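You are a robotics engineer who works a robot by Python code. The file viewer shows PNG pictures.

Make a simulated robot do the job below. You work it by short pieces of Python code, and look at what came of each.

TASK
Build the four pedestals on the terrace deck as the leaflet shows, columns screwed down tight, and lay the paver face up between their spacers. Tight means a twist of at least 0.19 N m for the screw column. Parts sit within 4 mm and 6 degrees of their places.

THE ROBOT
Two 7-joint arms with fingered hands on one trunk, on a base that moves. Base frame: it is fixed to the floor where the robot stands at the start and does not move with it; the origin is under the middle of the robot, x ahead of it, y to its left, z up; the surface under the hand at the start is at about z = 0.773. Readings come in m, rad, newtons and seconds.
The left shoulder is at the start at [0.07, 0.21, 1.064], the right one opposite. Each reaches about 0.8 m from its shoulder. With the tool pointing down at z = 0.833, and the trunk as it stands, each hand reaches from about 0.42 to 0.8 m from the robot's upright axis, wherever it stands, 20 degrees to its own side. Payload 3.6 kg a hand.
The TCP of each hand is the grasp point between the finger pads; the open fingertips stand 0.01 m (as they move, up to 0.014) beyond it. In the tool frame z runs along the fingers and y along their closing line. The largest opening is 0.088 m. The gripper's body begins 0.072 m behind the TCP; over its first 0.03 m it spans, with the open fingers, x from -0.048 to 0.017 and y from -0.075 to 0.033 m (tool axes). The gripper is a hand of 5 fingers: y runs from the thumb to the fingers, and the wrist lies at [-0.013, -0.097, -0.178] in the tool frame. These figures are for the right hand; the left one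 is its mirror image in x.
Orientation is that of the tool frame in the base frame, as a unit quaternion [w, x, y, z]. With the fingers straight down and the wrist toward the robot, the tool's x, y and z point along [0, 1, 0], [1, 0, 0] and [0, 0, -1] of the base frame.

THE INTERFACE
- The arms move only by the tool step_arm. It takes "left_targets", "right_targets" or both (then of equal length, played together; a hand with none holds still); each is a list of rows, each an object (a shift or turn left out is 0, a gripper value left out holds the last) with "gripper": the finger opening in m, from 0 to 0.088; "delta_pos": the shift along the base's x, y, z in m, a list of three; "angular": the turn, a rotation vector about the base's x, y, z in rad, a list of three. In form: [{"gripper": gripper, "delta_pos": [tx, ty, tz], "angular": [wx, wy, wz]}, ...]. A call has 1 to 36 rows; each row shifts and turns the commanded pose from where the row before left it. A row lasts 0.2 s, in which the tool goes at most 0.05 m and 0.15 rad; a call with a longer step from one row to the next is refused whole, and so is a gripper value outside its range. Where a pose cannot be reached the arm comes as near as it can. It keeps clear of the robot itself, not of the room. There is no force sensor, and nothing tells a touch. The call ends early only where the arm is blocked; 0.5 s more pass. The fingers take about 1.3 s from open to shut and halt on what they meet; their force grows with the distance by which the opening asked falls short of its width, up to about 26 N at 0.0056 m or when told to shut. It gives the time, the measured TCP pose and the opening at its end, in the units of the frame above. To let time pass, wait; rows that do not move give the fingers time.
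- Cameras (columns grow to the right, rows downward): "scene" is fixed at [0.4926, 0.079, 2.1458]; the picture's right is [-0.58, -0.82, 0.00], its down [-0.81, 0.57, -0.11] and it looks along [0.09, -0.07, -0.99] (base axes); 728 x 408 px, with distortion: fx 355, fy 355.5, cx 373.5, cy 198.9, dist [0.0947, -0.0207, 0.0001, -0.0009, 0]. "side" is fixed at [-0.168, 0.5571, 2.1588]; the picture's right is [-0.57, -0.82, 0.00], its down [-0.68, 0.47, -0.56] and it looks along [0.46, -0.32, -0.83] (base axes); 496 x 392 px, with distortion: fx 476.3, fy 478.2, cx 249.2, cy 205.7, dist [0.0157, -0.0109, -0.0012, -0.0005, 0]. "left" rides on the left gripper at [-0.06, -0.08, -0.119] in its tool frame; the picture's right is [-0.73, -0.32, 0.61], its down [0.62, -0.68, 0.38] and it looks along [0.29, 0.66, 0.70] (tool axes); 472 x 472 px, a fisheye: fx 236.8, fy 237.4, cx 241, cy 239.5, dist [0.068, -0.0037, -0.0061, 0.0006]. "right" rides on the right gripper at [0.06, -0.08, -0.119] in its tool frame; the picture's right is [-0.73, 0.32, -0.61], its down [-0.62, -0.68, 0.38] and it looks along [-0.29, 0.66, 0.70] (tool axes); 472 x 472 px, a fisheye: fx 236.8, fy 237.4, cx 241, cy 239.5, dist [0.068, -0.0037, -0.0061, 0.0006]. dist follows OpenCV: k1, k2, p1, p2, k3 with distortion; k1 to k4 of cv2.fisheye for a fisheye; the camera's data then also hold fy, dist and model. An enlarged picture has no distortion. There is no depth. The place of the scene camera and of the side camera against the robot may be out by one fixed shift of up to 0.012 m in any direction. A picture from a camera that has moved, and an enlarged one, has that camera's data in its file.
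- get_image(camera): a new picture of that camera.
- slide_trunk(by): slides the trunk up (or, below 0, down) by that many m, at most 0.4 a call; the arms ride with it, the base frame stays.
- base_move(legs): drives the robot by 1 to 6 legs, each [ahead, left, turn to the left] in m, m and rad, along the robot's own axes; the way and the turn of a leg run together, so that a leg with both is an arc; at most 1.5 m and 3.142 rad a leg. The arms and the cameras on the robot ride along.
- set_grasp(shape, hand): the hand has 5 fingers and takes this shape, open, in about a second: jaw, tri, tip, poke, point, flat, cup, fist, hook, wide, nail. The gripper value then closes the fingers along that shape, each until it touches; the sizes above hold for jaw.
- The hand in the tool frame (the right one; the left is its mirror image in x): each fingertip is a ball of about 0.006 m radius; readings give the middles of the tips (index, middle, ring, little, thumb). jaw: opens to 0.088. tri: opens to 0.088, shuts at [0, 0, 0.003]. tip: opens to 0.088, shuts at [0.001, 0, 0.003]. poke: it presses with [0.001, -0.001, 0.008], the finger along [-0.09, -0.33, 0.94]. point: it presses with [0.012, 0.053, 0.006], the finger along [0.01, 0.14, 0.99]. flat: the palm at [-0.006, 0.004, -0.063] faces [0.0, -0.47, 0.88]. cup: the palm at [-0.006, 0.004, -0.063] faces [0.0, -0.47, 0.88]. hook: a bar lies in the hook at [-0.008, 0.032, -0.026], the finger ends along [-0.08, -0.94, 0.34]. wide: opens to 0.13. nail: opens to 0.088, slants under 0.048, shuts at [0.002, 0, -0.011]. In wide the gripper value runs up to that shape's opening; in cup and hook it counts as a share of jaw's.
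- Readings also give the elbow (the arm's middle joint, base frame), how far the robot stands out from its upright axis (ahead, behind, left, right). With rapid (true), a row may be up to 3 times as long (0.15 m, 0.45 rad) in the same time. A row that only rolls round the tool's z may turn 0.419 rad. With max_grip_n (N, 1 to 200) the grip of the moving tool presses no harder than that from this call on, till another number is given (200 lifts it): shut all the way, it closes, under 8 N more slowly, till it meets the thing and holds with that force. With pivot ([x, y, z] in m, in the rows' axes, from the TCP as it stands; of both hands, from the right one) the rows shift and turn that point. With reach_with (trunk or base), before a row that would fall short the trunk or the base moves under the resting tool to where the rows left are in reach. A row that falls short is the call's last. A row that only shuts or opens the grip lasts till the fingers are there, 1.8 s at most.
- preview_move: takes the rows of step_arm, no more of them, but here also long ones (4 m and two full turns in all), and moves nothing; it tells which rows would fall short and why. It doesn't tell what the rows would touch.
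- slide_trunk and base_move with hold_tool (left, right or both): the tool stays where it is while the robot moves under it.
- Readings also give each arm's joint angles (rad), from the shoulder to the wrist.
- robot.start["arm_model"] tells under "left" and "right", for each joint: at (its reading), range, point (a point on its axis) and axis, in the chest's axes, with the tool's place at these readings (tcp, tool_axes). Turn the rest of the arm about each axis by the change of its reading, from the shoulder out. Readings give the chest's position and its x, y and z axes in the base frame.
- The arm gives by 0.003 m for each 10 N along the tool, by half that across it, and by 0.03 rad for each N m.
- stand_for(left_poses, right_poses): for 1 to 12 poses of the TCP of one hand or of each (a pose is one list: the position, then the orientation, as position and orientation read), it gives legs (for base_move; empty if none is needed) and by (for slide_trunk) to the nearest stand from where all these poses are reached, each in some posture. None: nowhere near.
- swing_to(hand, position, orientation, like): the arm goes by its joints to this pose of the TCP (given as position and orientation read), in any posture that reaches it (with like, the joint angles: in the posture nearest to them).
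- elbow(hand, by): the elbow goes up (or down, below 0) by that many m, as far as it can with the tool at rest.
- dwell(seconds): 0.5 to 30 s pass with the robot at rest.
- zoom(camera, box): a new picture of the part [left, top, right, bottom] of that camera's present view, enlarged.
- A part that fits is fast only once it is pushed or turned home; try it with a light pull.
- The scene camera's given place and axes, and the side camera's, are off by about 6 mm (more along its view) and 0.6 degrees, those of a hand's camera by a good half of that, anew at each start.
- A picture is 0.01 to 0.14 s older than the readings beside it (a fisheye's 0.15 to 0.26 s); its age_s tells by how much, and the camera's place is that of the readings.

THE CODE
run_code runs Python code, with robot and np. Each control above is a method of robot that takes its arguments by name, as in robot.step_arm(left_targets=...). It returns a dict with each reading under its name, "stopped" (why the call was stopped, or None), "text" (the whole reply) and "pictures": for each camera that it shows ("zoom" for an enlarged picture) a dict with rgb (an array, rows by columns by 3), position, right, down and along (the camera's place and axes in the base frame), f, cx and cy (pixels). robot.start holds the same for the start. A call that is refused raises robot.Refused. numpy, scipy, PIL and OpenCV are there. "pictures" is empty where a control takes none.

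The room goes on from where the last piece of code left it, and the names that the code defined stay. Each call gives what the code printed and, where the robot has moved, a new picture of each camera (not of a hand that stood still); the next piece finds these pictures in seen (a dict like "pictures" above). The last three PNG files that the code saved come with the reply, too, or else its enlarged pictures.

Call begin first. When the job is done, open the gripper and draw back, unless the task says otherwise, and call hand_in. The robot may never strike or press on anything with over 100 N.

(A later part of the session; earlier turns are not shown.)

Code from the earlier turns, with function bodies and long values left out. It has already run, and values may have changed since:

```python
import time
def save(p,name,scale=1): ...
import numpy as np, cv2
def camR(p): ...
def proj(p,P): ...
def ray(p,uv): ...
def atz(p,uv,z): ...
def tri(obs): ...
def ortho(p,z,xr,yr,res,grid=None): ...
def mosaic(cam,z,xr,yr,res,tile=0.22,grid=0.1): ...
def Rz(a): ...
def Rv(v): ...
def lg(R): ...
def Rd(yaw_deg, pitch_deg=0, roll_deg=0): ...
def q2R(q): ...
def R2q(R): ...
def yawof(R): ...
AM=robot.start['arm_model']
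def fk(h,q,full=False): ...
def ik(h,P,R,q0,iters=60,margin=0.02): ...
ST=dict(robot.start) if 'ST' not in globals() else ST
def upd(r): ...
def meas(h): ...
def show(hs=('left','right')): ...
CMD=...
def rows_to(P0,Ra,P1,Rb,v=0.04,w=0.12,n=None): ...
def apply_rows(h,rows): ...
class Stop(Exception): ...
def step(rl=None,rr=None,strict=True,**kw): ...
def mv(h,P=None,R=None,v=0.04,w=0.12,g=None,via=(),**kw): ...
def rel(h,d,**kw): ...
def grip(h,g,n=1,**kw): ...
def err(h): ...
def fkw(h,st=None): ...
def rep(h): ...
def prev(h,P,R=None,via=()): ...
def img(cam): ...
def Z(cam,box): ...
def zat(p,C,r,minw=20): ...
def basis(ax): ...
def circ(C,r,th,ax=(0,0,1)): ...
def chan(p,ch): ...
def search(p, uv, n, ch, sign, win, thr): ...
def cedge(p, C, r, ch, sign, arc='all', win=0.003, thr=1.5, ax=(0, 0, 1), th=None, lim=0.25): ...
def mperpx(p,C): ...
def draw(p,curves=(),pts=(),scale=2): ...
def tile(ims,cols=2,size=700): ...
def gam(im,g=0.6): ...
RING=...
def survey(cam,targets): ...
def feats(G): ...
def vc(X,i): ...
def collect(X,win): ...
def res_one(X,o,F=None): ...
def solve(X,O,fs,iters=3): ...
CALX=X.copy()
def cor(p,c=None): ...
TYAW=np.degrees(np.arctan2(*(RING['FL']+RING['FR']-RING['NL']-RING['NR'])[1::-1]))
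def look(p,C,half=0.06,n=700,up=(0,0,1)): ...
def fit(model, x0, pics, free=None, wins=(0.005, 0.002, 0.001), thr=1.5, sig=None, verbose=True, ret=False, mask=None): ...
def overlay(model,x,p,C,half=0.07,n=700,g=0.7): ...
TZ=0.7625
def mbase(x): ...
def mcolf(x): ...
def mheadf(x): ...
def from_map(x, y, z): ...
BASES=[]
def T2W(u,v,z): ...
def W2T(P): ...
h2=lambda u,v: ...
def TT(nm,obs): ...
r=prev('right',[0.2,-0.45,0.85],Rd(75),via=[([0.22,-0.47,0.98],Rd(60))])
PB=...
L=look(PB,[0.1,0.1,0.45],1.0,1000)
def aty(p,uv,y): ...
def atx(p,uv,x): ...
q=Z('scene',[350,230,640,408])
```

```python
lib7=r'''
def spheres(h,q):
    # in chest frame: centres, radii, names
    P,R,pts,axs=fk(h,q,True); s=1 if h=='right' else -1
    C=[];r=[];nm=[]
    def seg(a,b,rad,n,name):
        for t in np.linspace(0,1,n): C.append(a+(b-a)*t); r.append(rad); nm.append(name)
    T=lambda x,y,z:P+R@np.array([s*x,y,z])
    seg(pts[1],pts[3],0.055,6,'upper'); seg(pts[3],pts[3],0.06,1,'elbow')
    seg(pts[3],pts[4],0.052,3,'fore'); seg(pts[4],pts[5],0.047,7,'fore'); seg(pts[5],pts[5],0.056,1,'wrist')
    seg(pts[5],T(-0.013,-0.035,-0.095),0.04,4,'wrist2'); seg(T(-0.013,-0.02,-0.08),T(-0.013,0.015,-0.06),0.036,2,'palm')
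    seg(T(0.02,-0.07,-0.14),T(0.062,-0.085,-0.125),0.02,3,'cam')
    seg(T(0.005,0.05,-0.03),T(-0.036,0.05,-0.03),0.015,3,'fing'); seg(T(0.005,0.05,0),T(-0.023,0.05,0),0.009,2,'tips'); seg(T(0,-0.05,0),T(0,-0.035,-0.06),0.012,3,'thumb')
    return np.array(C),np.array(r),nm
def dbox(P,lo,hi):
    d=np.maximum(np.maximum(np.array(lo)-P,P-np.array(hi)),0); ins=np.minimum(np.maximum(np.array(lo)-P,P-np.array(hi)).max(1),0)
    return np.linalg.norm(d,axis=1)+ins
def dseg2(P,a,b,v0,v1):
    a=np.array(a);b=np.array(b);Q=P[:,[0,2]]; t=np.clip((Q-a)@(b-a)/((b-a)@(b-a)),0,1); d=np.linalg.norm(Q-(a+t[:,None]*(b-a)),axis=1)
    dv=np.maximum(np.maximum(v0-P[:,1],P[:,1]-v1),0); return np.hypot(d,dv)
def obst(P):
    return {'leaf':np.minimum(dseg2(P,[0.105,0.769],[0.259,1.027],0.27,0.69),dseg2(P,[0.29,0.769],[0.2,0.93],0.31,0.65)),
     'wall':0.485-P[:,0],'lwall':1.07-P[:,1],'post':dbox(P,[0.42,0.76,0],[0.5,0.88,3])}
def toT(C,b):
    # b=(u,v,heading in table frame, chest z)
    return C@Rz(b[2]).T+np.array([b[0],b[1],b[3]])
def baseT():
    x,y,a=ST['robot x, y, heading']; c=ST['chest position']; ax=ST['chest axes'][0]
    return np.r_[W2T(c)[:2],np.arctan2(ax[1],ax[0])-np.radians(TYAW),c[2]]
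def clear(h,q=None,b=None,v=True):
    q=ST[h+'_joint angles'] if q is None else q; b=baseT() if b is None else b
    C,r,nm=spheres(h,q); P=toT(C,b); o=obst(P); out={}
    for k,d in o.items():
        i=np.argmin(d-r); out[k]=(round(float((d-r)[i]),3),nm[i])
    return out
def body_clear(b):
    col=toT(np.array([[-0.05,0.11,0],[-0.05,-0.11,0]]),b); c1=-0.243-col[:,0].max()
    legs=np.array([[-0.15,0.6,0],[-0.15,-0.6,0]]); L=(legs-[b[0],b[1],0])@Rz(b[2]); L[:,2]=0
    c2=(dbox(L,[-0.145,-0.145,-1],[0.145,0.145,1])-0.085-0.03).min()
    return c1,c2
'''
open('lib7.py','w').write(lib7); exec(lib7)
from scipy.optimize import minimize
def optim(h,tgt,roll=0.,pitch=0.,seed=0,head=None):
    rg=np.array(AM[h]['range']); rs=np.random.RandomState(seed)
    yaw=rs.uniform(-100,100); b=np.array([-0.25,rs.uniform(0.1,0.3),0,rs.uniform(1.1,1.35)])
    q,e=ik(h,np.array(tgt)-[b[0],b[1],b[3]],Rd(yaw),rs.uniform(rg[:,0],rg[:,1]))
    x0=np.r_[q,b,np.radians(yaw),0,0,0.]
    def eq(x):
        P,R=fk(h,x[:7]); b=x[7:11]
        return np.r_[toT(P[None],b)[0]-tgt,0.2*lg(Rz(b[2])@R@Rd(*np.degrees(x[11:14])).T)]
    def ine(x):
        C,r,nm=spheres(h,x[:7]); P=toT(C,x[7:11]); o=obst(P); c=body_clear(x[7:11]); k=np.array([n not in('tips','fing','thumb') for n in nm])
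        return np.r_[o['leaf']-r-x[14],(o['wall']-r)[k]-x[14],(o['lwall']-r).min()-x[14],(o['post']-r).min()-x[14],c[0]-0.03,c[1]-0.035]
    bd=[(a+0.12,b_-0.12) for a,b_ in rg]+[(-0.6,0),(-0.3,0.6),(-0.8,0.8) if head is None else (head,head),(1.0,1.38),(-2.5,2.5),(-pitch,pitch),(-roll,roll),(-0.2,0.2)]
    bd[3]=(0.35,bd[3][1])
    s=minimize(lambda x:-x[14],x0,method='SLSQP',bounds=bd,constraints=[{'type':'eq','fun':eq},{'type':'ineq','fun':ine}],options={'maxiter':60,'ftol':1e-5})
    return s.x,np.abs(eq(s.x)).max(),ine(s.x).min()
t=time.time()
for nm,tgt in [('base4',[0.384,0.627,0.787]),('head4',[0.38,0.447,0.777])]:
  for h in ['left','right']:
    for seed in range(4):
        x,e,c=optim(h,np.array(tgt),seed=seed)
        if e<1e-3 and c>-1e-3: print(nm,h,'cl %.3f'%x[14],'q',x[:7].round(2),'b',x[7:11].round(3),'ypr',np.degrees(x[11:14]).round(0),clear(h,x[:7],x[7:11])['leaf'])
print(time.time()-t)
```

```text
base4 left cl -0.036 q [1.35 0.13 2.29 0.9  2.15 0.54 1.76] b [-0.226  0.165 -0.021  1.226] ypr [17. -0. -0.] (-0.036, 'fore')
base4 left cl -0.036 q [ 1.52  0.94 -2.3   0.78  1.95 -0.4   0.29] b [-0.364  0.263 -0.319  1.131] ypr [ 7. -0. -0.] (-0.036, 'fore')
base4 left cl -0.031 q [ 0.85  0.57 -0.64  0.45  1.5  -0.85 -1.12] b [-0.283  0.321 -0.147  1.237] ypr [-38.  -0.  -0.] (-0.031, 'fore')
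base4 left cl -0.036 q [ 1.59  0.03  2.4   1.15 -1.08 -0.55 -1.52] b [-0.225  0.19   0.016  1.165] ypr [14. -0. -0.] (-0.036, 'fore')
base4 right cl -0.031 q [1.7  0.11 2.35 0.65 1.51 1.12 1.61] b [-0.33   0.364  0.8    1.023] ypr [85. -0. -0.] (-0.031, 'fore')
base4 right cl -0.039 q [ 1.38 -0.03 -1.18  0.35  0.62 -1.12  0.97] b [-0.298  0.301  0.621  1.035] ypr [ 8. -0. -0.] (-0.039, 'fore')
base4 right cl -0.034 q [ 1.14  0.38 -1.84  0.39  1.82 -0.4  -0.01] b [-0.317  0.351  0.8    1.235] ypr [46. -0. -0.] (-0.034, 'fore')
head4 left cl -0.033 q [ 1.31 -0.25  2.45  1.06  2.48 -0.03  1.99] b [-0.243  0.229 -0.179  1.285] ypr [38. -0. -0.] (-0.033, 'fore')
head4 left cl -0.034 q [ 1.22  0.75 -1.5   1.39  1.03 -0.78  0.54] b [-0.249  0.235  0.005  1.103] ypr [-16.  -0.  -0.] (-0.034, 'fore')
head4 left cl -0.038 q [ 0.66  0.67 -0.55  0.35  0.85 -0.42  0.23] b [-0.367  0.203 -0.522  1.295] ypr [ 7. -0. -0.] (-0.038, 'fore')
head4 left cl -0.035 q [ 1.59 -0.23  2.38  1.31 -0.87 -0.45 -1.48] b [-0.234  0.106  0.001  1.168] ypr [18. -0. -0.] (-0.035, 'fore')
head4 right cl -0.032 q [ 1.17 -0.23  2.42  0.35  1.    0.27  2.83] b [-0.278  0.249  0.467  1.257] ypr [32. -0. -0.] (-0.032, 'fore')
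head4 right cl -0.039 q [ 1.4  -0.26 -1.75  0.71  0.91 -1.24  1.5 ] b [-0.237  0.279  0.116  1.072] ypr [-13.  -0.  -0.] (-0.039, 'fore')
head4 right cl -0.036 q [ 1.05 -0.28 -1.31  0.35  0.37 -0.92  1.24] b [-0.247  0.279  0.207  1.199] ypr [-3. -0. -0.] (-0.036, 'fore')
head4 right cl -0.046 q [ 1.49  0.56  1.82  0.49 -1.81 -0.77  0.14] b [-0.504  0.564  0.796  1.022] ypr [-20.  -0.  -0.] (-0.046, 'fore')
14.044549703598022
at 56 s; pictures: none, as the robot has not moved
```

```python
def obst(P):
    d1=dseg2(P,[0.105,0.769],[0.259,1.027],0.27,0.69); d2=dseg2(P,[0.29,0.769],[0.2,0.93],0.31,0.65)
    return {'leaf':np.minimum(d1,d2),'wall':0.485-P[:,0],'lwall':1.07-P[:,1],'post':dbox(P,[0.42,0.76,0],[0.5,0.88,3])}
def optim(h,tgt,roll=0.,pitch=0.,seed=0,head=None,side='top'):
    rg=np.array(AM[h]['range']); rs=np.random.RandomState(seed)
    yaw=rs.choice([-1,1])*rs.uniform(50,110); b=np.array([-0.25,rs.uniform(0.1,0.3),0,rs.uniform(1.2,1.35)])
    if side=='left': yaw=-abs(yaw)
    if side=='right': yaw=abs(yaw); b[1]=0.2
    q,e=ik(h,np.array(tgt)-[b[0],b[1],b[3]],Rd(yaw),rs.uniform(rg[:,0],rg[:,1]))
    x0=np.r_[q,b,np.radians(yaw),0,0,0.]
    def eq(x):
        P,R=fk(h,x[:7]); b=x[7:11]
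        return np.r_[toT(P[None],b)[0]-tgt,0.2*lg(Rz(b[2])@R@Rd(*np.degrees(x[11:14])).T)]
    def ine(x):
        C,r,nm=spheres(h,x[:7]); P=toT(C,x[7:11]); o=obst(P); c=body_clear(x[7:11]); k=np.array([n not in('tips','fing','thumb') for n in nm])
        E,W=P[6],P[17]; t=np.clip((0.259-W[0])/(E[0]-W[0]),-1,1); Xc=W+t*(E-W)
        cr={'top':Xc[2]-1.04,'left':Xc[1]-0.70,'right':0.26-Xc[1]}[side]
        return np.r_[o['leaf']-r-x[14],(o['wall']-r)[k]-x[14],(o['lwall']-r).min()-x[14],(o['post']-r).min()-x[14],c[0]-0.03,c[1]-0.035,cr]
    bd=[(a+0.12,b_-0.12) for a,b_ in rg]+[(-0.6,0),(-0.3,0.6),(-0.8,0.8) if head is None else (head,head),(1.0,1.38),(-2.8,2.8),(-pitch,pitch),(-roll,roll),(-0.2,0.2)]
    bd[3]=(0.3,bd[3][1])
    s=minimize(lambda x:-x[14],x0,method='SLSQP',bounds=bd,constraints=[{'type':'eq','fun':eq},{'type':'ineq','fun':ine}],options={'maxiter':60,'ftol':1e-5})
    return s.x,np.abs(eq(s.x)).max(),ine(s.x).min()
t=time.time(); SOL=[]
for nm,tgt,cases in [('base4',[0.384,0.627,0.787],[('left','top'),('left','left'),('right','top')]),('head4',[0.38,0.447,0.777],[('left','top'),('right','top'),('right','right'),('left','right')])]:
  for h,side in cases:
   for roll in (0,0.35):
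    out=[]
    for seed in range(5):
        x,e,c=optim(h,np.array(tgt),seed=seed,side=side,roll=roll)
        if e<1e-3 and c>-1e-3: out.append(x)
    out.sort(key=lambda x:-x[14])
    for x in out[:2]: print(nm,h,side,'cl %.3f'%x[14],'q',x[:7].round(2),'b',x[7:11].round(3),'ypr',np.degrees(x[11:14]).round(0)); SOL.append((nm,h,x))
    if not out: print(nm,h,side,roll,'none')
print(time.time()-t)
```

```text
base4 left top cl 0.007 q [ 2.    0.75  2.45  1.18  2.74 -0.77  1.88] b [-0.317  0.321 -0.8    1.084] ypr [98. -0.  0.]
base4 left top cl -0.017 q [ 1.38  1.07 -2.45  0.77  0.13  0.86  1.25] b [-0.274  0.332 -0.435  1.195] ypr [-65.  -0.   0.]
base4 left top cl 0.008 q [ 1.99  0.75  2.45  1.17  2.74 -0.76  1.7 ] b [-0.317  0.323 -0.8    1.084] ypr [89. -0.  6.]
base4 left top cl -0.017 q [ 1.4   1.07 -2.45  0.79  0.1   0.88  1.13] b [-0.272  0.332 -0.421  1.192] ypr [-73.  -0.   4.]
base4 left left cl 0.008 q [ 1.38  1.22 -1.42  1.18 -1.08  1.15  2.1 ] b [-0.251  0.321 -0.244  1.   ] ypr [-63.  -0.   0.]
base4 left left cl 0.008 q [ 1.38  1.22 -1.42  1.18 -1.08  1.15  2.1 ] b [-0.251  0.321 -0.244  1.   ] ypr [-63.  -0.   0.]
base4 left left cl 0.023 q [ 1.24  1.23 -1.26  1.16 -1.06  1.09  2.65] b [-0.25   0.32  -0.232  1.   ] ypr [-33.  -0. -20.]
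base4 left left cl 0.015 q [ 1.36  1.23 -1.41  1.16 -0.94  1.23  1.34] b [-0.251  0.321 -0.24   1.   ] ypr [-98.  -0.  20.]
base4 right top cl -0.023 q [ 1.55  0.51 -2.45  0.79 -0.47  0.37  2.57] b [-0.317  0.351  0.8    1.14 ] ypr [63. -0.  0.]
base4 right top cl -0.023 q [ 1.55  0.51 -2.45  0.79  2.72 -0.38 -0.75] b [-0.317  0.351  0.8    1.139] ypr [70. -0. -4.]
base4 right top cl -0.023 q [ 1.55  0.51 -2.45  0.79 -0.42  0.38  2.39] b [-0.317  0.351  0.8    1.139] ypr [70. -0. -4.]
head4 left top cl 0.000 q [ 1.3   1.   -2.45  0.73  0.17  0.94  1.08] b [-0.304  0.345 -0.686  1.213] ypr [-92.  -0.   0.]
head4 left top cl 0.000 q [ 1.29  1.   -2.45  0.73  0.17  0.94  1.08] b [-0.305  0.345 -0.693  1.213] ypr [-92.  -0.   0.]
head4 left top cl 0.001 q [ 1.3   0.99 -2.45  0.74  0.15  0.96  0.97] b [-0.303  0.345 -0.678  1.212] ypr [-98.  -0.   3.]
head4 left top cl 0.001 q [ 1.28  1.01 -2.45  0.71  0.18  0.98  0.92] b [-0.306  0.346 -0.707  1.216] ypr [-100.   -0.    4.]
head4 right top cl 0.003 q [ 1.4   0.85 -2.45  0.84  0.13  0.64  1.42] b [-0.317  0.351  0.8    1.202] ypr [86. -0.  0.]
head4 right top cl 0.003 q [ 1.39  0.84 -2.45  0.82  0.15  0.66  1.37] b [-0.317  0.351  0.8    1.205] ypr [88. -0. -1.]
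head4 right top cl -0.005 q [ 1.66  0.54 -2.41  0.97 -0.08  0.69  1.12] b [-0.291  0.284  0.573  1.09 ] ypr [118.  -0. -20.]
head4 right right cl 0.036 q [ 1.18  0.75 -0.96  1.09 -1.66  1.15  2.59] b [-0.305  0.252  0.698  1.   ] ypr [81. -0.  0.]
head4 right right cl 0.036 q [ 1.17  0.75 -0.96  1.09 -1.66  1.16  2.59] b [-0.306  0.252  0.7    1.   ] ypr [81. -0.  0.]
head4 right right cl 0.044 q [ 1.17  0.75 -0.96  1.06 -1.48  1.18  1.78] b [-0.305  0.245  0.697  1.   ] ypr [118.  -0. -20.]
head4 right right cl 0.044 q [ 1.17  0.75 -0.96  1.06 -1.48  1.18  1.78] b [-0.305  0.245  0.697  1.   ] ypr [118.  -0. -20.]
head4 left right cl 0.032 q [ 1.07  0.55  1.34  1.23  1.84  1.29 -2.61] b [-0.306  0.022 -0.706  1.   ] ypr [84. -0.  0.]
head4 left right cl 0.035 q [ 1.14  0.57  1.44  1.22  1.73  1.18 -2.3 ] b [-0.306 -0.004 -0.705  1.   ] ypr [100.  -0. -12.]
head4 left right cl -0.005 q [ 1.9   0.8   2.45  1.17  2.74 -0.71  2.36] b [-0.317  0.097 -0.8    1.093] ypr [120.  -0. -17.]
139.2292184829712
at 56 s; pictures: none, as the robot has not moved
```

```python
mv('right',[0.52,-0.2,0.93],Rd(0),via=[([0.22,-0.47,0.98],Rd(60)),([0.4,-0.4,0.98],Rd(0))])
mv('left',[0.50,0.03,0.97],Rd(-60,25)); rep('right'); rep('left')
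FT={}; ims=[]
for shp,ops in [('tri',[0.088,0.06,0.03,0.005]),('wide',[0.13,0.11,0.084,0.06]),('nail',[0.088,0.06,0.03,0.005]),('tip',[0.06,0.02,0.005]),('jaw',[0.088,0.06,0.04,0.02])]:
    upd(robot.set_grasp(shape=shp,hand='right'))
    for k,g in enumerate(ops):
        grip('right',g,2); FT[shp,g]=np.array(ST['right_fingertips']); print(shp,g,ST['right_grip_width'],ST['right_fingertips'])
        if (shp,g) in [('tri',0.06),('tri',0.005),('wide',0.11),('wide',0.084),('nail',0.088),('nail',0.005),('tip',0.005),('jaw',0.06),('jaw',0.02)]:
            p=img('left'); C=CMD['right'][0]+[-0.02,0,0.06]; ims.append(gam(look(zat(p,C,0.12),C,0.11,500),0.7))
save(tile(ims,3,500),'a.png')
```

```text
right cmd [ 0.52 -0.2   0.93] yaw -0.0 err mm [-0.9 -0.7 -0.5] deg [-0.08  0.08 -0.08] fk-cmd [-1.6  1.3  0.7] grip 0.0877 q [-0.68  2.41  0.61  2.07  1.31 -0.79  1.35] chestz 1.0639
left cmd [0.5  0.03 0.97] yaw -60.0 err mm [3.1 0.8 1.6] deg [0.08 0.15 0.02] fk-cmd [1.  0.9 2. ] grip 0.0879 q [ 2.14  0.79 -2.17  2.04  1.68 -0.17  0.19] chestz 1.0639
tri 0.088 0.0861 [[0.0064, 0.0483, 0.0016], [-0.007, 0.0501, 0.0025], [-0.02, -0.0059, -0.0464], [-0.031, -0.0068, -0.0508], [0.0002, -0.0503, 0.0011]]
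tri 0.06 0.0621 [[0.0071, 0.0361, 0.0034], [-0.0066, 0.0359, 0.0028], [-0.0211, -0.0061, -0.0467], [-0.0302, -0.0066, -0.0517], [-0.0003, -0.0359, 0.0033]]
tri 0.03 0.0286 [[0.0071, 0.0211, 0.0031], [-0.0066, 0.0207, 0.0026], [-0.0211, -0.0061, -0.0467], [-0.0302, -0.0066, -0.0517], [0.0004, -0.021, 0.0026]]
tri 0.005 0.0059 [[0.007, 0.008, 0.0031], [-0.0067, 0.0071, 0.0034], [-0.0211, -0.0061, -0.0467], [-0.0311, -0.0067, -0.0523], [-0.0007, -0.0063, 0.002]]
wide 0.13 0.1298 [[0.0052, 0.0698, -0.012], [-0.0088, 0.0711, -0.0103], [-0.0226, 0.0717, -0.0137], [-0.0377, 0.0649, -0.0304], [0.0006, -0.0705, -0.0131]]
wide 0.11 0.1091 [[0.0046, 0.0595, -0.0039], [-0.01, 0.0612, -0.0024], [-0.0239, 0.0623, -0.006], [-0.0354, 0.0568, -0.0228], [0.0001, -0.0624, -0.0045]]
wide 0.084 0.0807 [[0.0045, 0.0451, 0.0043], [-0.0086, 0.0482, 0.0033], [-0.0227, 0.0476, -0.0002], [-0.0355, 0.0451, -0.0148], [-0.0001, -0.0479, 0.0018]]
wide 0.06 0.0628 [[0.0056, 0.0343, 0.004], [-0.0093, 0.0365, 0.0031], [-0.0228, 0.0376, 0.0004], [-0.0349, 0.0373, -0.0108], [0.0007, -0.0374, 0.0033]]
nail 0.088 0.0765 [[0.0005, 0.0492, 0.0014], [-0.0087, -0.0025, -0.039], [-0.021, -0.0052, -0.0466], [-0.0302, -0.0068, -0.051], [-0.0004, -0.0503, 0.0011]]
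nail 0.06 0.0603 [[0.0002, 0.0355, -0.0032], [-0.0077, -0.0029, -0.0408], [-0.0202, -0.0065, -0.0468], [-0.0297, -0.0066, -0.0523], [-0.0015, -0.0362, -0.0043]]
nail 0.03 0.0303 [[0.0005, 0.0209, -0.0108], [-0.008, -0.0033, -0.0392], [-0.0202, -0.0065, -0.0468], [-0.0297, -0.0066, -0.0523], [0.0018, -0.0215, -0.0111]]
nail 0.005 0.0047 [[0.0038, 0.0079, -0.01], [-0.0069, -0.0028, -0.0395], [-0.0202, -0.0065, -0.0468], [-0.0311, -0.007, -0.0509], [0.0018, -0.0091, -0.0115]]
tip 0.06 0.0636 [[0.0001, 0.0362, 0.0043], [-0.0066, -0.0029, -0.0401], [-0.0211, -0.0062, -0.046], [-0.0303, -0.0074, -0.0521], [-0.0007, -0.0361, 0.0034]]
tip 0.02 0.0184 [[-0.0001, 0.0153, 0.0032], [-0.0066, -0.0029, -0.0401], [-0.0206, -0.0058, -0.0474], [-0.0311, -0.0067, -0.0525], [-0.0003, -0.0158, 0.002]]
tip 0.005 0.0067 [[0.0009, 0.0069, 0.0022], [-0.0066, -0.0029, -0.0401], [-0.0208, -0.0055, -0.046], [-0.0311, -0.0067, -0.0525], [0.0003, -0.0075, 0.0025]]
jaw 0.088 0.0815 [[0.0049, 0.0501, 0.002], [-0.0089, 0.0505, 0.003], [-0.0229, 0.0508, -0.0003], [-0.0354, 0.0462, -0.0155], [-0.0004, -0.0504, 0.0018]]
jaw 0.06 0.0594 [[0.0044, 0.0358, 0.0034], [-0.0096, 0.0357, 0.0031], [-0.0233, 0.0365, 0.0002], [-0.0356, 0.0375, -0.0114], [-0.0003, -0.0358, 0.0023]]
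jaw 0.04 0.0395 [[0.0049, 0.0249, 0.0034], [-0.0089, 0.026, 0.0029], [-0.0231, 0.026, 0.0002], [-0.036, 0.029, -0.0101], [-0.0005, -0.026, 0.0016]]
jaw 0.02 0.0209 [[0.0051, 0.0161, 0.0027], [-0.0094, 0.0163, 0.0031], [-0.0228, 0.0157, -0.0005], [-0.0361, 0.0176, -0.0103], [0.0009, -0.0175, 0.002]]
at 95 s; pictures: scene, right, left, side, a.png
```

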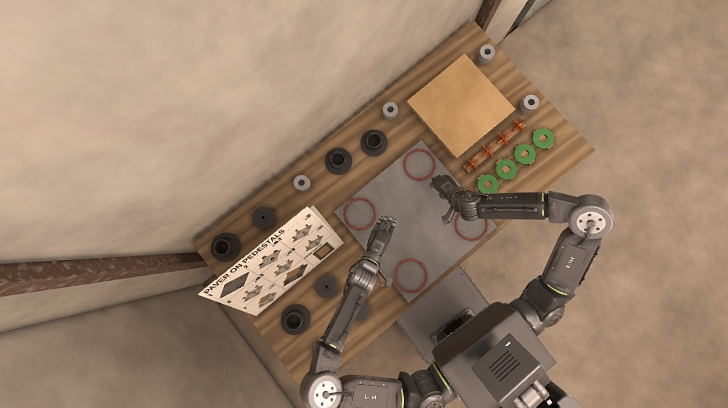

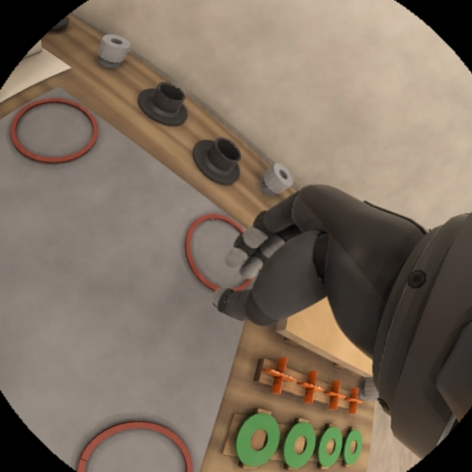

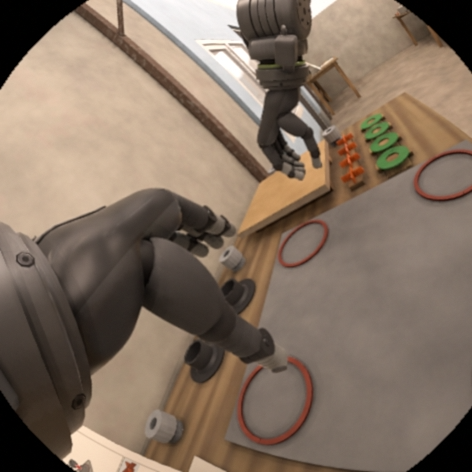

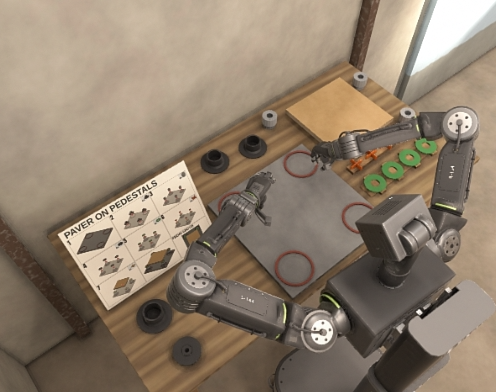

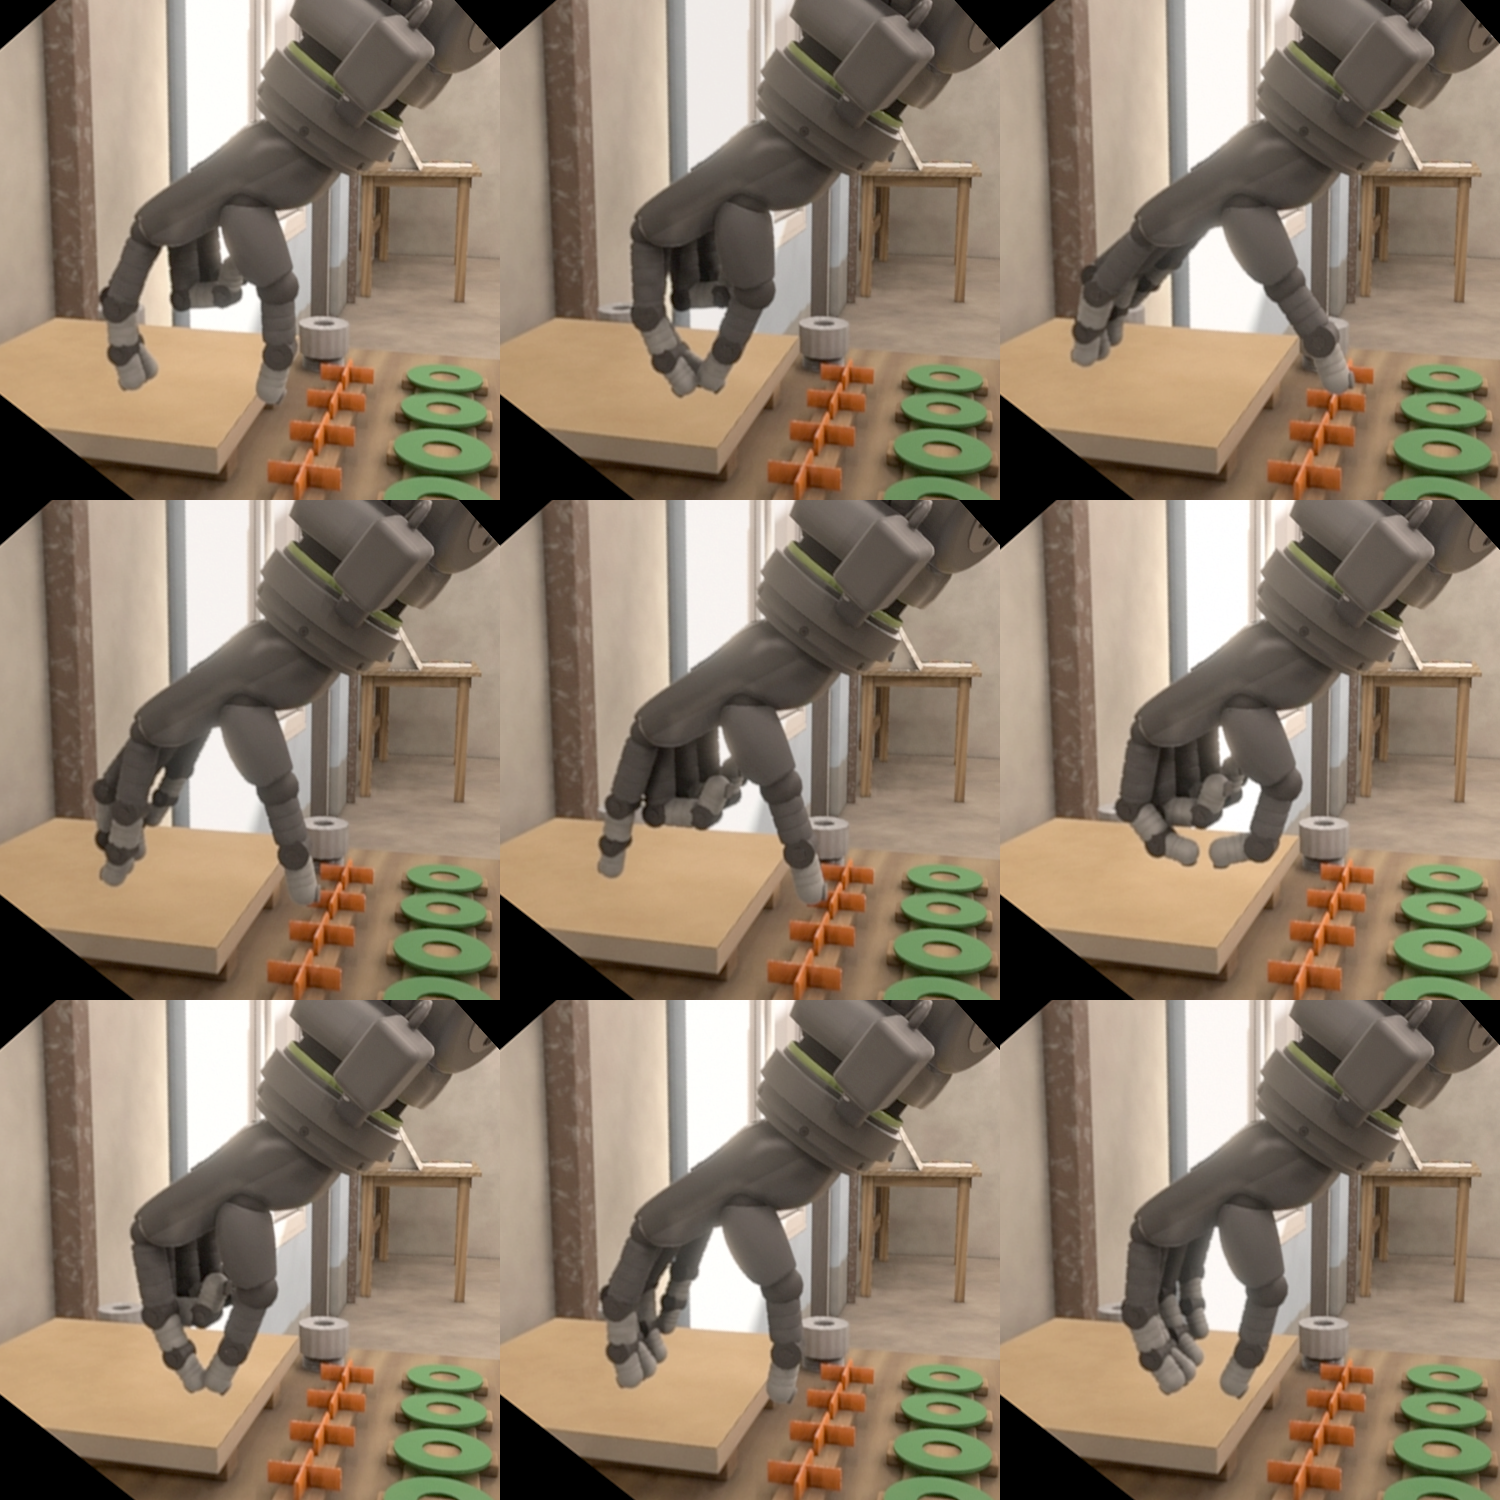

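```python
lib8=r'''
def RT(yaw=0,pitch=0,roll=0): return Rd(yaw+TYAW,pitch,roll)
def best(h):
    P1,R1=meas(h); P2,R2=fkw(h)
    return (P1+P2)/2, Rv(lg(R2@R1.T)/2)@R1
def resync(hs=('left','right')):
    for h in hs: CMD[h]=list(best(h))
def drive_to(u,v,head_deg=0,**kw):
    b=baseT(); d=Rz(-b[2])@np.array([u-b[0],v-b[1],0]); a=np.radians(head_deg)-b[2]
    # an arc: chord rotated by a/2
    d=Rz(-a/2)@d*(1 if abs(a)<1e-6 else (a/2)/np.sin(a/2))
    r=upd(robot.base_move(legs=[[float(d[0]),float(d[1]),float(a)]],**kw)); resync(); b=baseT()
    print('base now',b[:2],'head %.2f'%np.degrees(b[2]),'z',b[3]); return r
def trunk(by,**kw):
    r=upd(robot.slide_trunk(by=float(by),**kw))
    if 'hold_tool' not in kw: resync()
    print('chest z',ST['chest position'][2]); return r
def shape(h,s): return upd(robot.set_grasp(shape=s,hand=h))
def wait(t=0.5): return upd(robot.dwell(seconds=t))
'''
open('lib8.py','w').write(lib8); exec(lib8)
shape('right','tri'); shape('left','tri')
mv('left',[0.45,0.17,1.0],Rd(-10)); mv('right',[0.45,-0.25,1.0],Rd(10))
r=drive_to(-0.34,0.0,0); print(r['text'])
print(clear('left'),W2T(CMD['left'][0]),W2T(CMD['right'][0]))
```

```text
base now [-0.3407 -0.0014] head -0.23 z 1.0643
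clock: 101.7
left_position: [0.5823, 0.0773, 1.0033]
left_orientation: [-0.001, 0.742, 0.67, -0.001]
left_grip_width: 0.0863
left_shape: tri
left_fingertips: [[-0.0079, 0.0487, 0.0017], [0.0068, 0.0512, 0.0029], [0.0209, -0.0062, -0.0457], [0.0306, -0.0071, -0.0518], [0.0009, -0.0494, 0.0012]]
left_joint angles: [2.475, 0.956, -2.164, 2.253, 1.487, -1.086, 1.119]
left_elbow: [0.3161, 0.3369, 1.2081]
right_position: [0.6111, -0.343, 1.002]
right_orientation: [0.002, 0.614, 0.789, -0.001]
right_grip_width: 0.0878
right_shape: tri
right_fingertips: [[0.007, 0.0506, 0.0022], [-0.0073, 0.0494, 0.0037], [-0.0211, -0.0064, -0.0459], [-0.0297, -0.0067, -0.0519], [-0.0002, -0.0503, 0.0016]]
right_joint angles: [-0.302, 2.049, 0.532, 2.231, 1.578, -0.956, 0.827]
right_elbow: [0.3161, -0.5896, 1.2039]
trunk travel left (down, up): [-0.6, 0.34]
robot x, y, heading: [0.1445, -0.1257, 0.075]
stands out: [0.515, 0.267, 0.52, 0.552]
chest position: [0.1447, -0.1257, 1.0643]
chest axes: [[0.9973, 0.073, 0.0003], [-0.073, 0.9973, -0.0009], [-0.0004, 0.0009, 1.0]]
{'leaf': (0.099, 'fing'), 'wall': (0.306, 'fing'), 'lwall': (0.564, 'elbow'), 'post': (0.574, 'fore')} [0.1099 0.1671 1.0035] [ 0.1069 -0.2541  1.0019]
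at 102 s; pictures: scene, right, left, side
```

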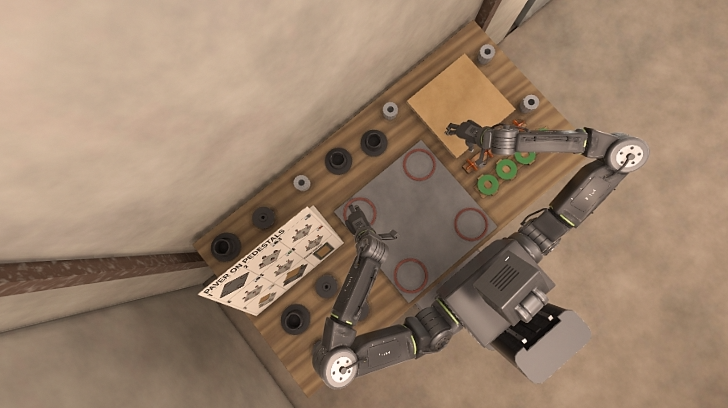

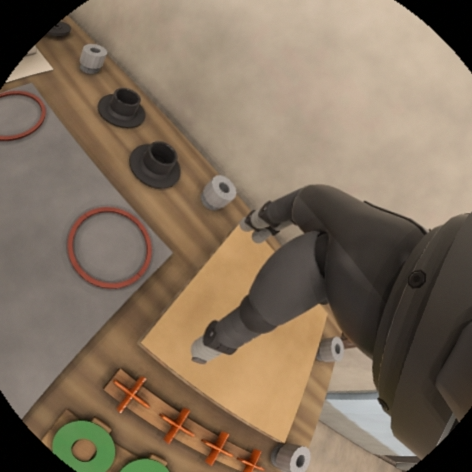

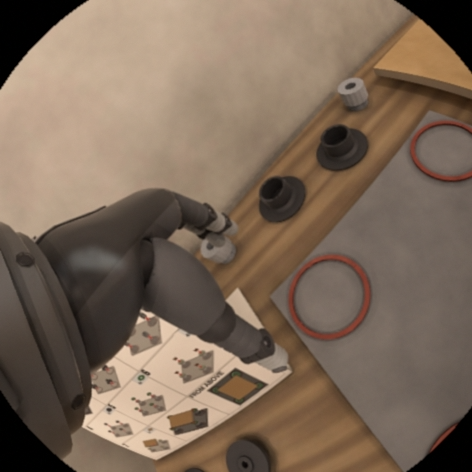

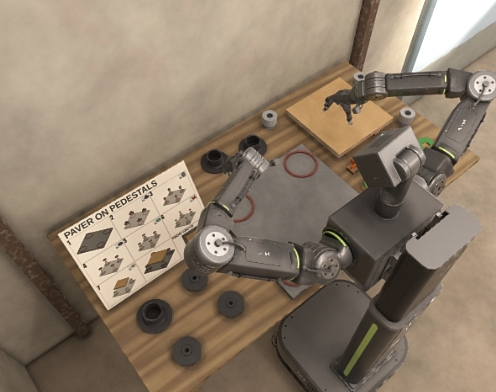

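```python
def mring(x):
    X_,Y_,z=x[:3]; h,ro,ri=CALX[9:12]
    return [([X_,Y_,z+h],ro,'rg',-1,'far'),([X_,Y_,z],ro,'rg',-1,'near'),([X_,Y_,z+h],ri,'rg',1,'near'),([X_,Y_,z],ri,'rg',1,'far')]
for h,k in (('right','FR'),('left','FL')):
    p=img(h); x=fit(mring,RING[k],[p,zat(p,RING[k],0.07)],thr=4); print((x-RING[k])*1000)
B=BASES[1]; Rg=RT(10)
prev('right',[B[0],B[1],TZ+0.026],Rg,via=[([B[0],B[1],0.87],Rg)])
mv('right',[B[0],B[1],0.85],Rg,via=[([B[0]-0.05,B[1]-0.03,0.93],Rg)]); wait(); rep('right')
p=img('right'); q=zat(p,B+[0,0,0.02],0.07); x=fit(mbase,B,[q],thr=1); print((x-B)*1000)
save(overlay(mbase,x,q,B+[0,0,0.02]),'a.png')
```

```text
fit [ 0.6449 -0.2362  0.7804] n 378 inl 378 med mm 0.07
[-3.0131  2.007   0.2302]
fit [0.6226 0.067  0.7811] n 380 inl 378 med mm 0.08
[-1.8772  1.5     0.9339]
right hand would fall short: row 1, 2 (row 1: joint 1, 2 at its end (1 is at the shoulder); short by 0.092 m and 0.0 rad; another posture of the arm reaches the last pose; with reach_with the robot looks for a place from which the rows are in reach)
right fingertips at the last pose, as now bent (base frame): [[0.876, -0.128, 0.785], [0.879, -0.141, 0.784], [0.828, -0.169, 0.833], [0.83, -0.178, 0.839], [0.781, -0.159, 0.786]]
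right cmd [ 0.8267 -0.1456  0.85  ] yaw 14.4 err mm [-63.4 -47.2  85.1] deg [ 0.07  0.09 -0.2 ] fk-cmd [-65.9 -47.1  85.7] grip 0.0878 q [-1.15  2.56  1.13  1.62  1.37 -0.94  0.99] chestz 1.0651
fit [ 0.8276 -0.1459  0.7617] n 167 inl 166 med mm 0.12
[ 0.8658 -0.2436 -0.7131]
at 104 s; pictures: scene, right, side, a.png
```

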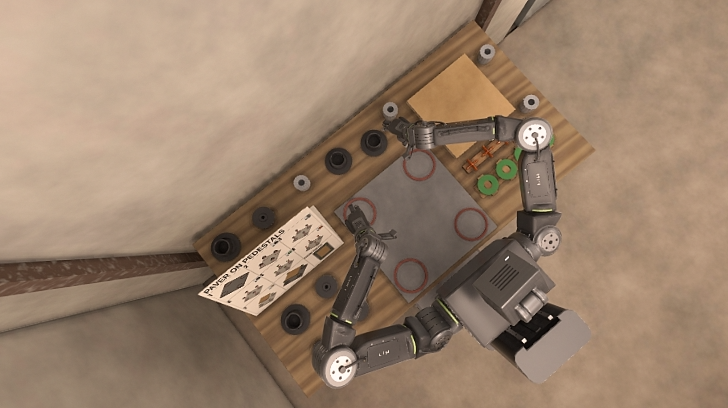

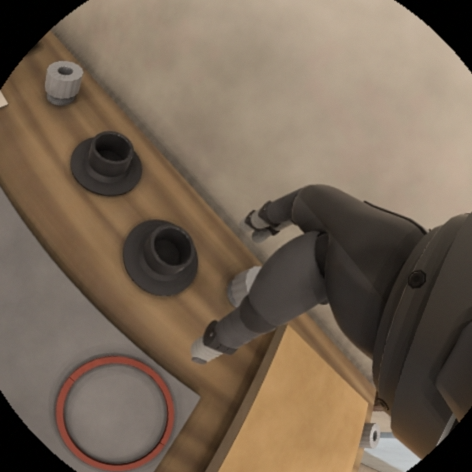

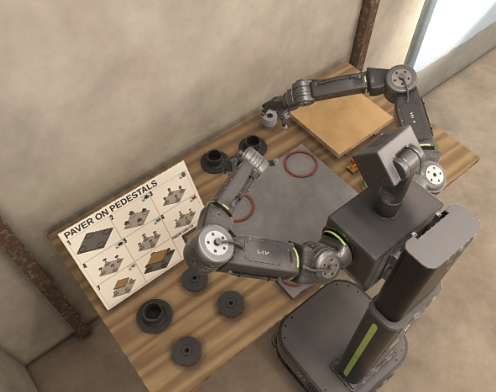

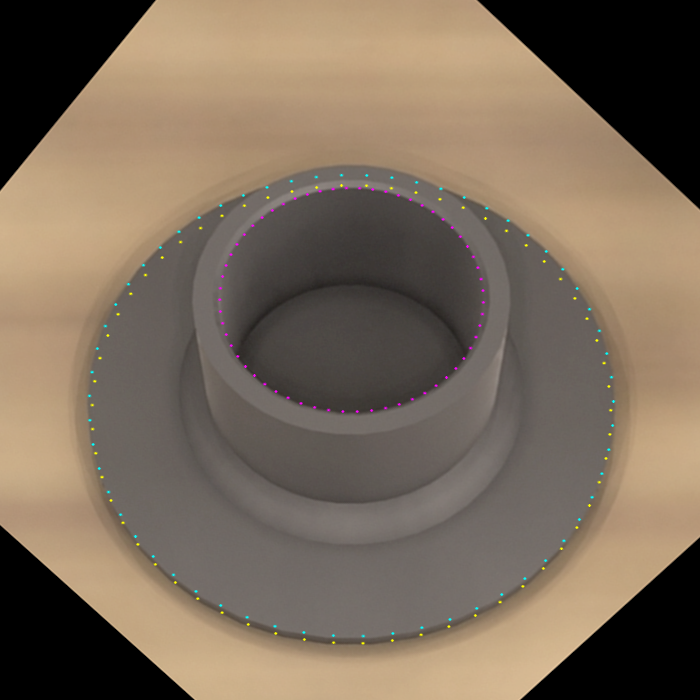

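```python
lib9=r'''
def mv(h,P=None,R=None,v=0.04,w=0.12,g=None,via=(),check=True,tol=0.006,**kw):
    P0,Ra=CMD[h]; rows=[]; big=[]
    for (p,r_) in list(via)+[(P,R)]:
        p=P0 if p is None else np.asarray(p,float); r_=Ra if r_ is None else r_
        rows+=rows_to(P0,Ra,p,r_,v,w); big+=rows_to(P0,Ra,p,r_,n=1); P0,Ra=p,r_
    if check:
        t=robot.preview_move(**{h+'_targets':big})['text']
        if 'every row' not in t: print(t.split('\n')[0]); raise Stop('unreachable')
    if g is not None: rows[0]['gripper']=float(g)
    r=step(**{'rl' if h=='left' else 'rr':rows},**kw)
    e=err(h)
    if tol and (np.linalg.norm(e[0])>tol*1000 or np.linalg.norm(e[1])>2): print('off:',e,r['text']); raise Stop('off')
    return r
def can(h,P,R=None,via=()):
    P0,Ra=CMD[h]; rows=[]
    for (p,r_) in list(via)+[(P,R)]:
        p=P0 if p is None else np.asarray(p,float); r_=Ra if r_ is None else r_
        rows+=rows_to(P0,Ra,p,r_,n=1); P0,Ra=p,r_
    t=robot.preview_move(**{h+'_targets':rows})['text']
    if 'every row' not in t: print(t.split('\n')[0])
    return 'every row' in t
def swing(h,P,R,like=None):
    a={} if like is None else {'like':[float(x) for x in like]}
    r=upd(robot.swing_to(hand=h,position=[float(x) for x in P],orientation=R2q(R),**a)); CMD[h]=[np.array(P,float),R]; rep(h); return r
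'''
open('lib9.py','w').write(lib9); exec(lib9)
resync(['right'])
rel('right',[-0.03,-0.03,0.04],tol=0.05); rep('right')
mv('right',T2W(0.0,-0.48,1.05),RT(0)); rep('right')
q=np.array(ST['right_joint angles']); like=q.copy(); like[:3]=[q[0]+np.pi,np.pi-q[1],q[2]-np.pi]; print(like)
```

```text
right cmd [ 0.7321 -0.2228  0.9754] yaw 14.2 err mm [ 0.1 -0.   1. ] deg [ 0.11 -0.09 -0.02] fk-cmd [-0.8  1.   1.8] grip 0.0878 q [-1.01  2.45  1.11  1.76  1.45 -0.99  0.96] chestz 1.0648
right hand would fall short: row 1 (row 1: joint 6 at its end (1 is at the shoulder); short by 0.147 m and 0.052 rad; another posture of the arm reaches the last pose; with reach_with the robot looks for a place from which the rows are in reach)
Traceback (most recent call last):
  File "code28", line 31, in <module>
    mv('right',T2W(0.0,-0.48,1.05),RT(0)); rep('right')
    ~~^^^^^^^^^^^^^^^^^^^^^^^^^^^^^^^^^^^
Stop: unreachable
at 105 s; pictures: scene, right, side
```

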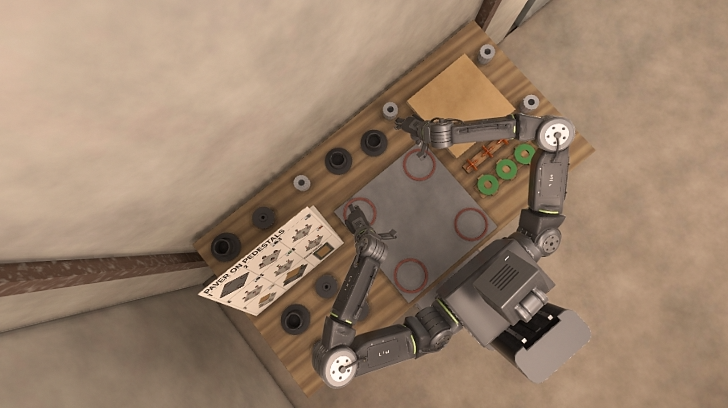

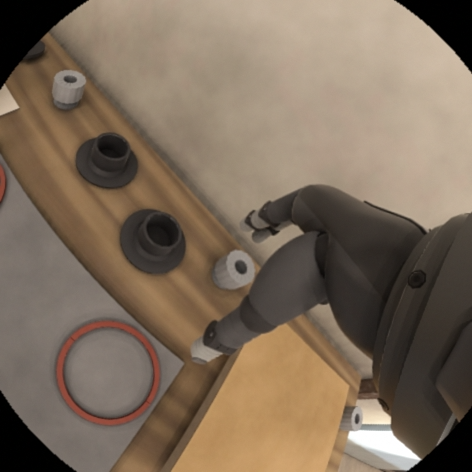

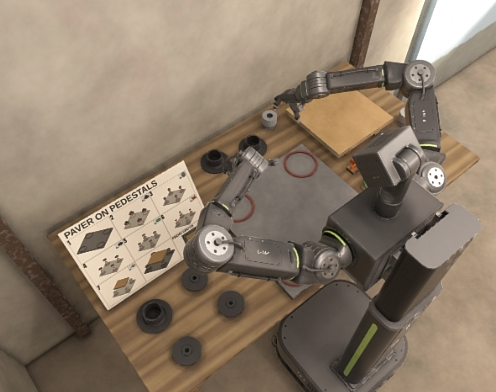

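```python
mv('right',T2W(0.02,-0.40,1.0),RT(5,10)); rep('right')
q=np.array(ST['right_joint angles']); like=q.copy(); like[:3]=[q[0]+np.pi,np.pi-q[1],q[2]-np.pi]; print(like)
b=baseT(); P,R=fk('right',q)
q2,e=ik('right',P,R,[2.3,1.1,-2.1,2.2,1.5,-1.0,0.8]); print(q2,e)
for t in np.linspace(0,1,6):
    p_,r_,pts,_=fk('right',q+(q2-q)*t,True); print(toT(np.array([p_,pts[3],pts[5]]),b).round(3).tolist())
```

```text
right cmd [ 0.5351 -0.4953  1.    ] yaw 9.4 err mm [ 0.5  1.  -2. ] deg [ 0.22 -0.16  0.3 ] fk-cmd [-1.3  1.6  0.3] grip 0.0878 q [-0.71  1.17  1.32  2.35  1.47 -1.4   0.32] chestz 1.0645
[ 2.4276  1.9756 -1.8256  2.353   1.47   -1.398   0.316 ]
[ 2.4178  1.974  -1.8185  2.3528  1.4715 -1.3937  0.3165] 2.6224672167078922e-05
[[0.019, -0.398, 1.001], [-0.33, -0.505, 0.988], [-0.106, -0.423, 1.159]]
[[0.057, -0.327, 1.019], [-0.255, -0.514, 1.007], [-0.064, -0.371, 1.176]]
[[0.064, -0.312, 1.039], [-0.236, -0.518, 1.06], [-0.056, -0.336, 1.201]]
[[0.05, -0.352, 1.051], [-0.272, -0.519, 1.091], [-0.071, -0.346, 1.214]]
[[0.024, -0.4, 1.039], [-0.322, -0.516, 1.065], [-0.097, -0.388, 1.202]]
[[0.019, -0.398, 1.001], [-0.33, -0.505, 0.989], [-0.106, -0.423, 1.159]]
at 108 s; pictures: scene, right, side
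```

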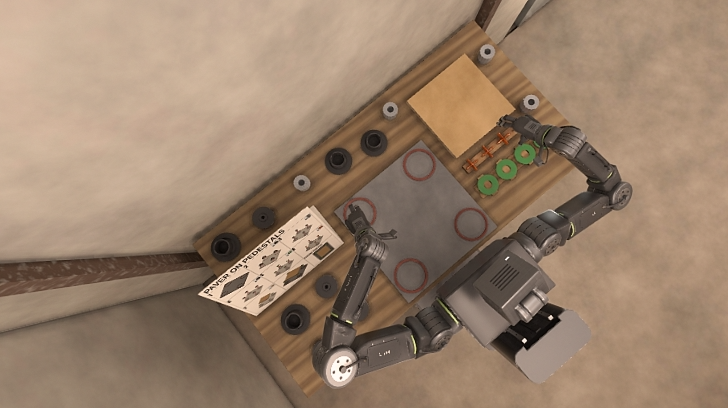

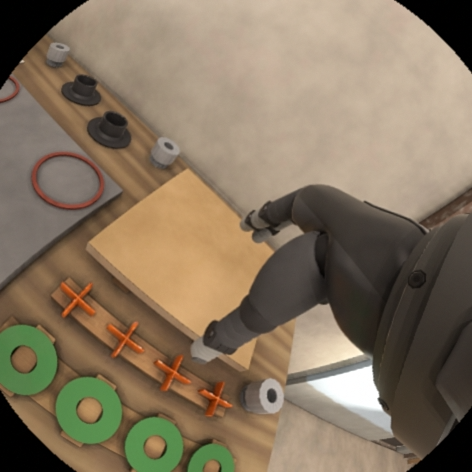

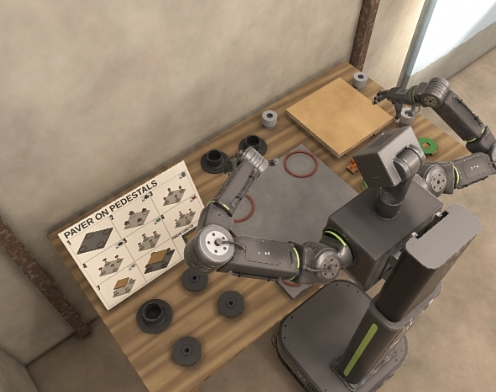

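```python
def chestpose(P,R):
    C=np.array(ST['chest axes']).T; return C.T@(np.asarray(P)-ST['chest position']),C.T@R
def pathT(h,qa,qb,n=7):
    b=baseT(); out=[]
    for t in np.linspace(0,1,n):
        qq=np.array(qa)+(np.array(qb)-qa)*t; C,r,nm=spheres(h,qq); P=toT(C,b); p_,r_,pts,_=fk(h,qq,True)
        print(toT(np.array([p_,pts[3]]),b).round(3).tolist(),'low %.3f'%(P[:,2]-r).min(),clear(h,qq)['wall'],clear(h,qq)['leaf'])
Pt,Rt=T2W(0.1,-0.27,1.0),RT(10)
q2,e=ik('right',*chestpose(Pt,Rt),[2.3,1.0,-2.0,2.2,1.5,-1.0,1.0]); print(q2,e)
pathT('right',ST['right_joint angles'],q2)
swing('right',Pt,Rt,q2)
B=BASES[1]; Rg=RT(10)
print(can('right',[B[0],B[1],TZ+0.026],Rg,via=[([B[0],B[1],0.87],Rg)]))
```

```text
[ 2.421   1.3254 -2.0824  2.2403  1.4877 -1.2151  0.7579] 3.980485807408585e-06
[[0.019, -0.398, 1.001], [-0.33, -0.505, 0.988]] low 0.928 (0.404, 'fing') (0.622, 'upper')
[[0.056, -0.331, 0.994], [-0.27, -0.505, 0.968]] low 0.908 (0.363, 'fing') (0.589, 'tips')
[[0.079, -0.265, 1.0], [-0.213, -0.502, 0.979]] low 0.919 (0.336, 'fing') (0.517, 'tips')
[[0.088, -0.222, 1.004], [-0.174, -0.5, 1.014]] low 0.954 (0.323, 'fing') (0.469, 'tips')
[[0.094, -0.21, 1.004], [-0.159, -0.499, 1.06]] low 0.987 (0.317, 'fing') (0.455, 'tips')
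[[0.098, -0.229, 1.001], [-0.169, -0.5, 1.102]] low 0.988 (0.313, 'fing') (0.475, 'fing')
[[0.1, -0.27, 1.0], [-0.197, -0.504, 1.13]] low 0.988 (0.314, 'fing') (0.52, 'fing')
right cmd [ 0.6048 -0.3596  1.    ] yaw 14.4 err mm [0.5 1.  1.2] deg [ 0.41 -0.03  0.05] fk-cmd [-1.5  0.8  0.5] grip 0.0878 q [ 2.34  1.34 -1.98  2.24  1.48 -1.24  0.75] chestz 1.0634
True
at 112 s; pictures: scene, right, side
```

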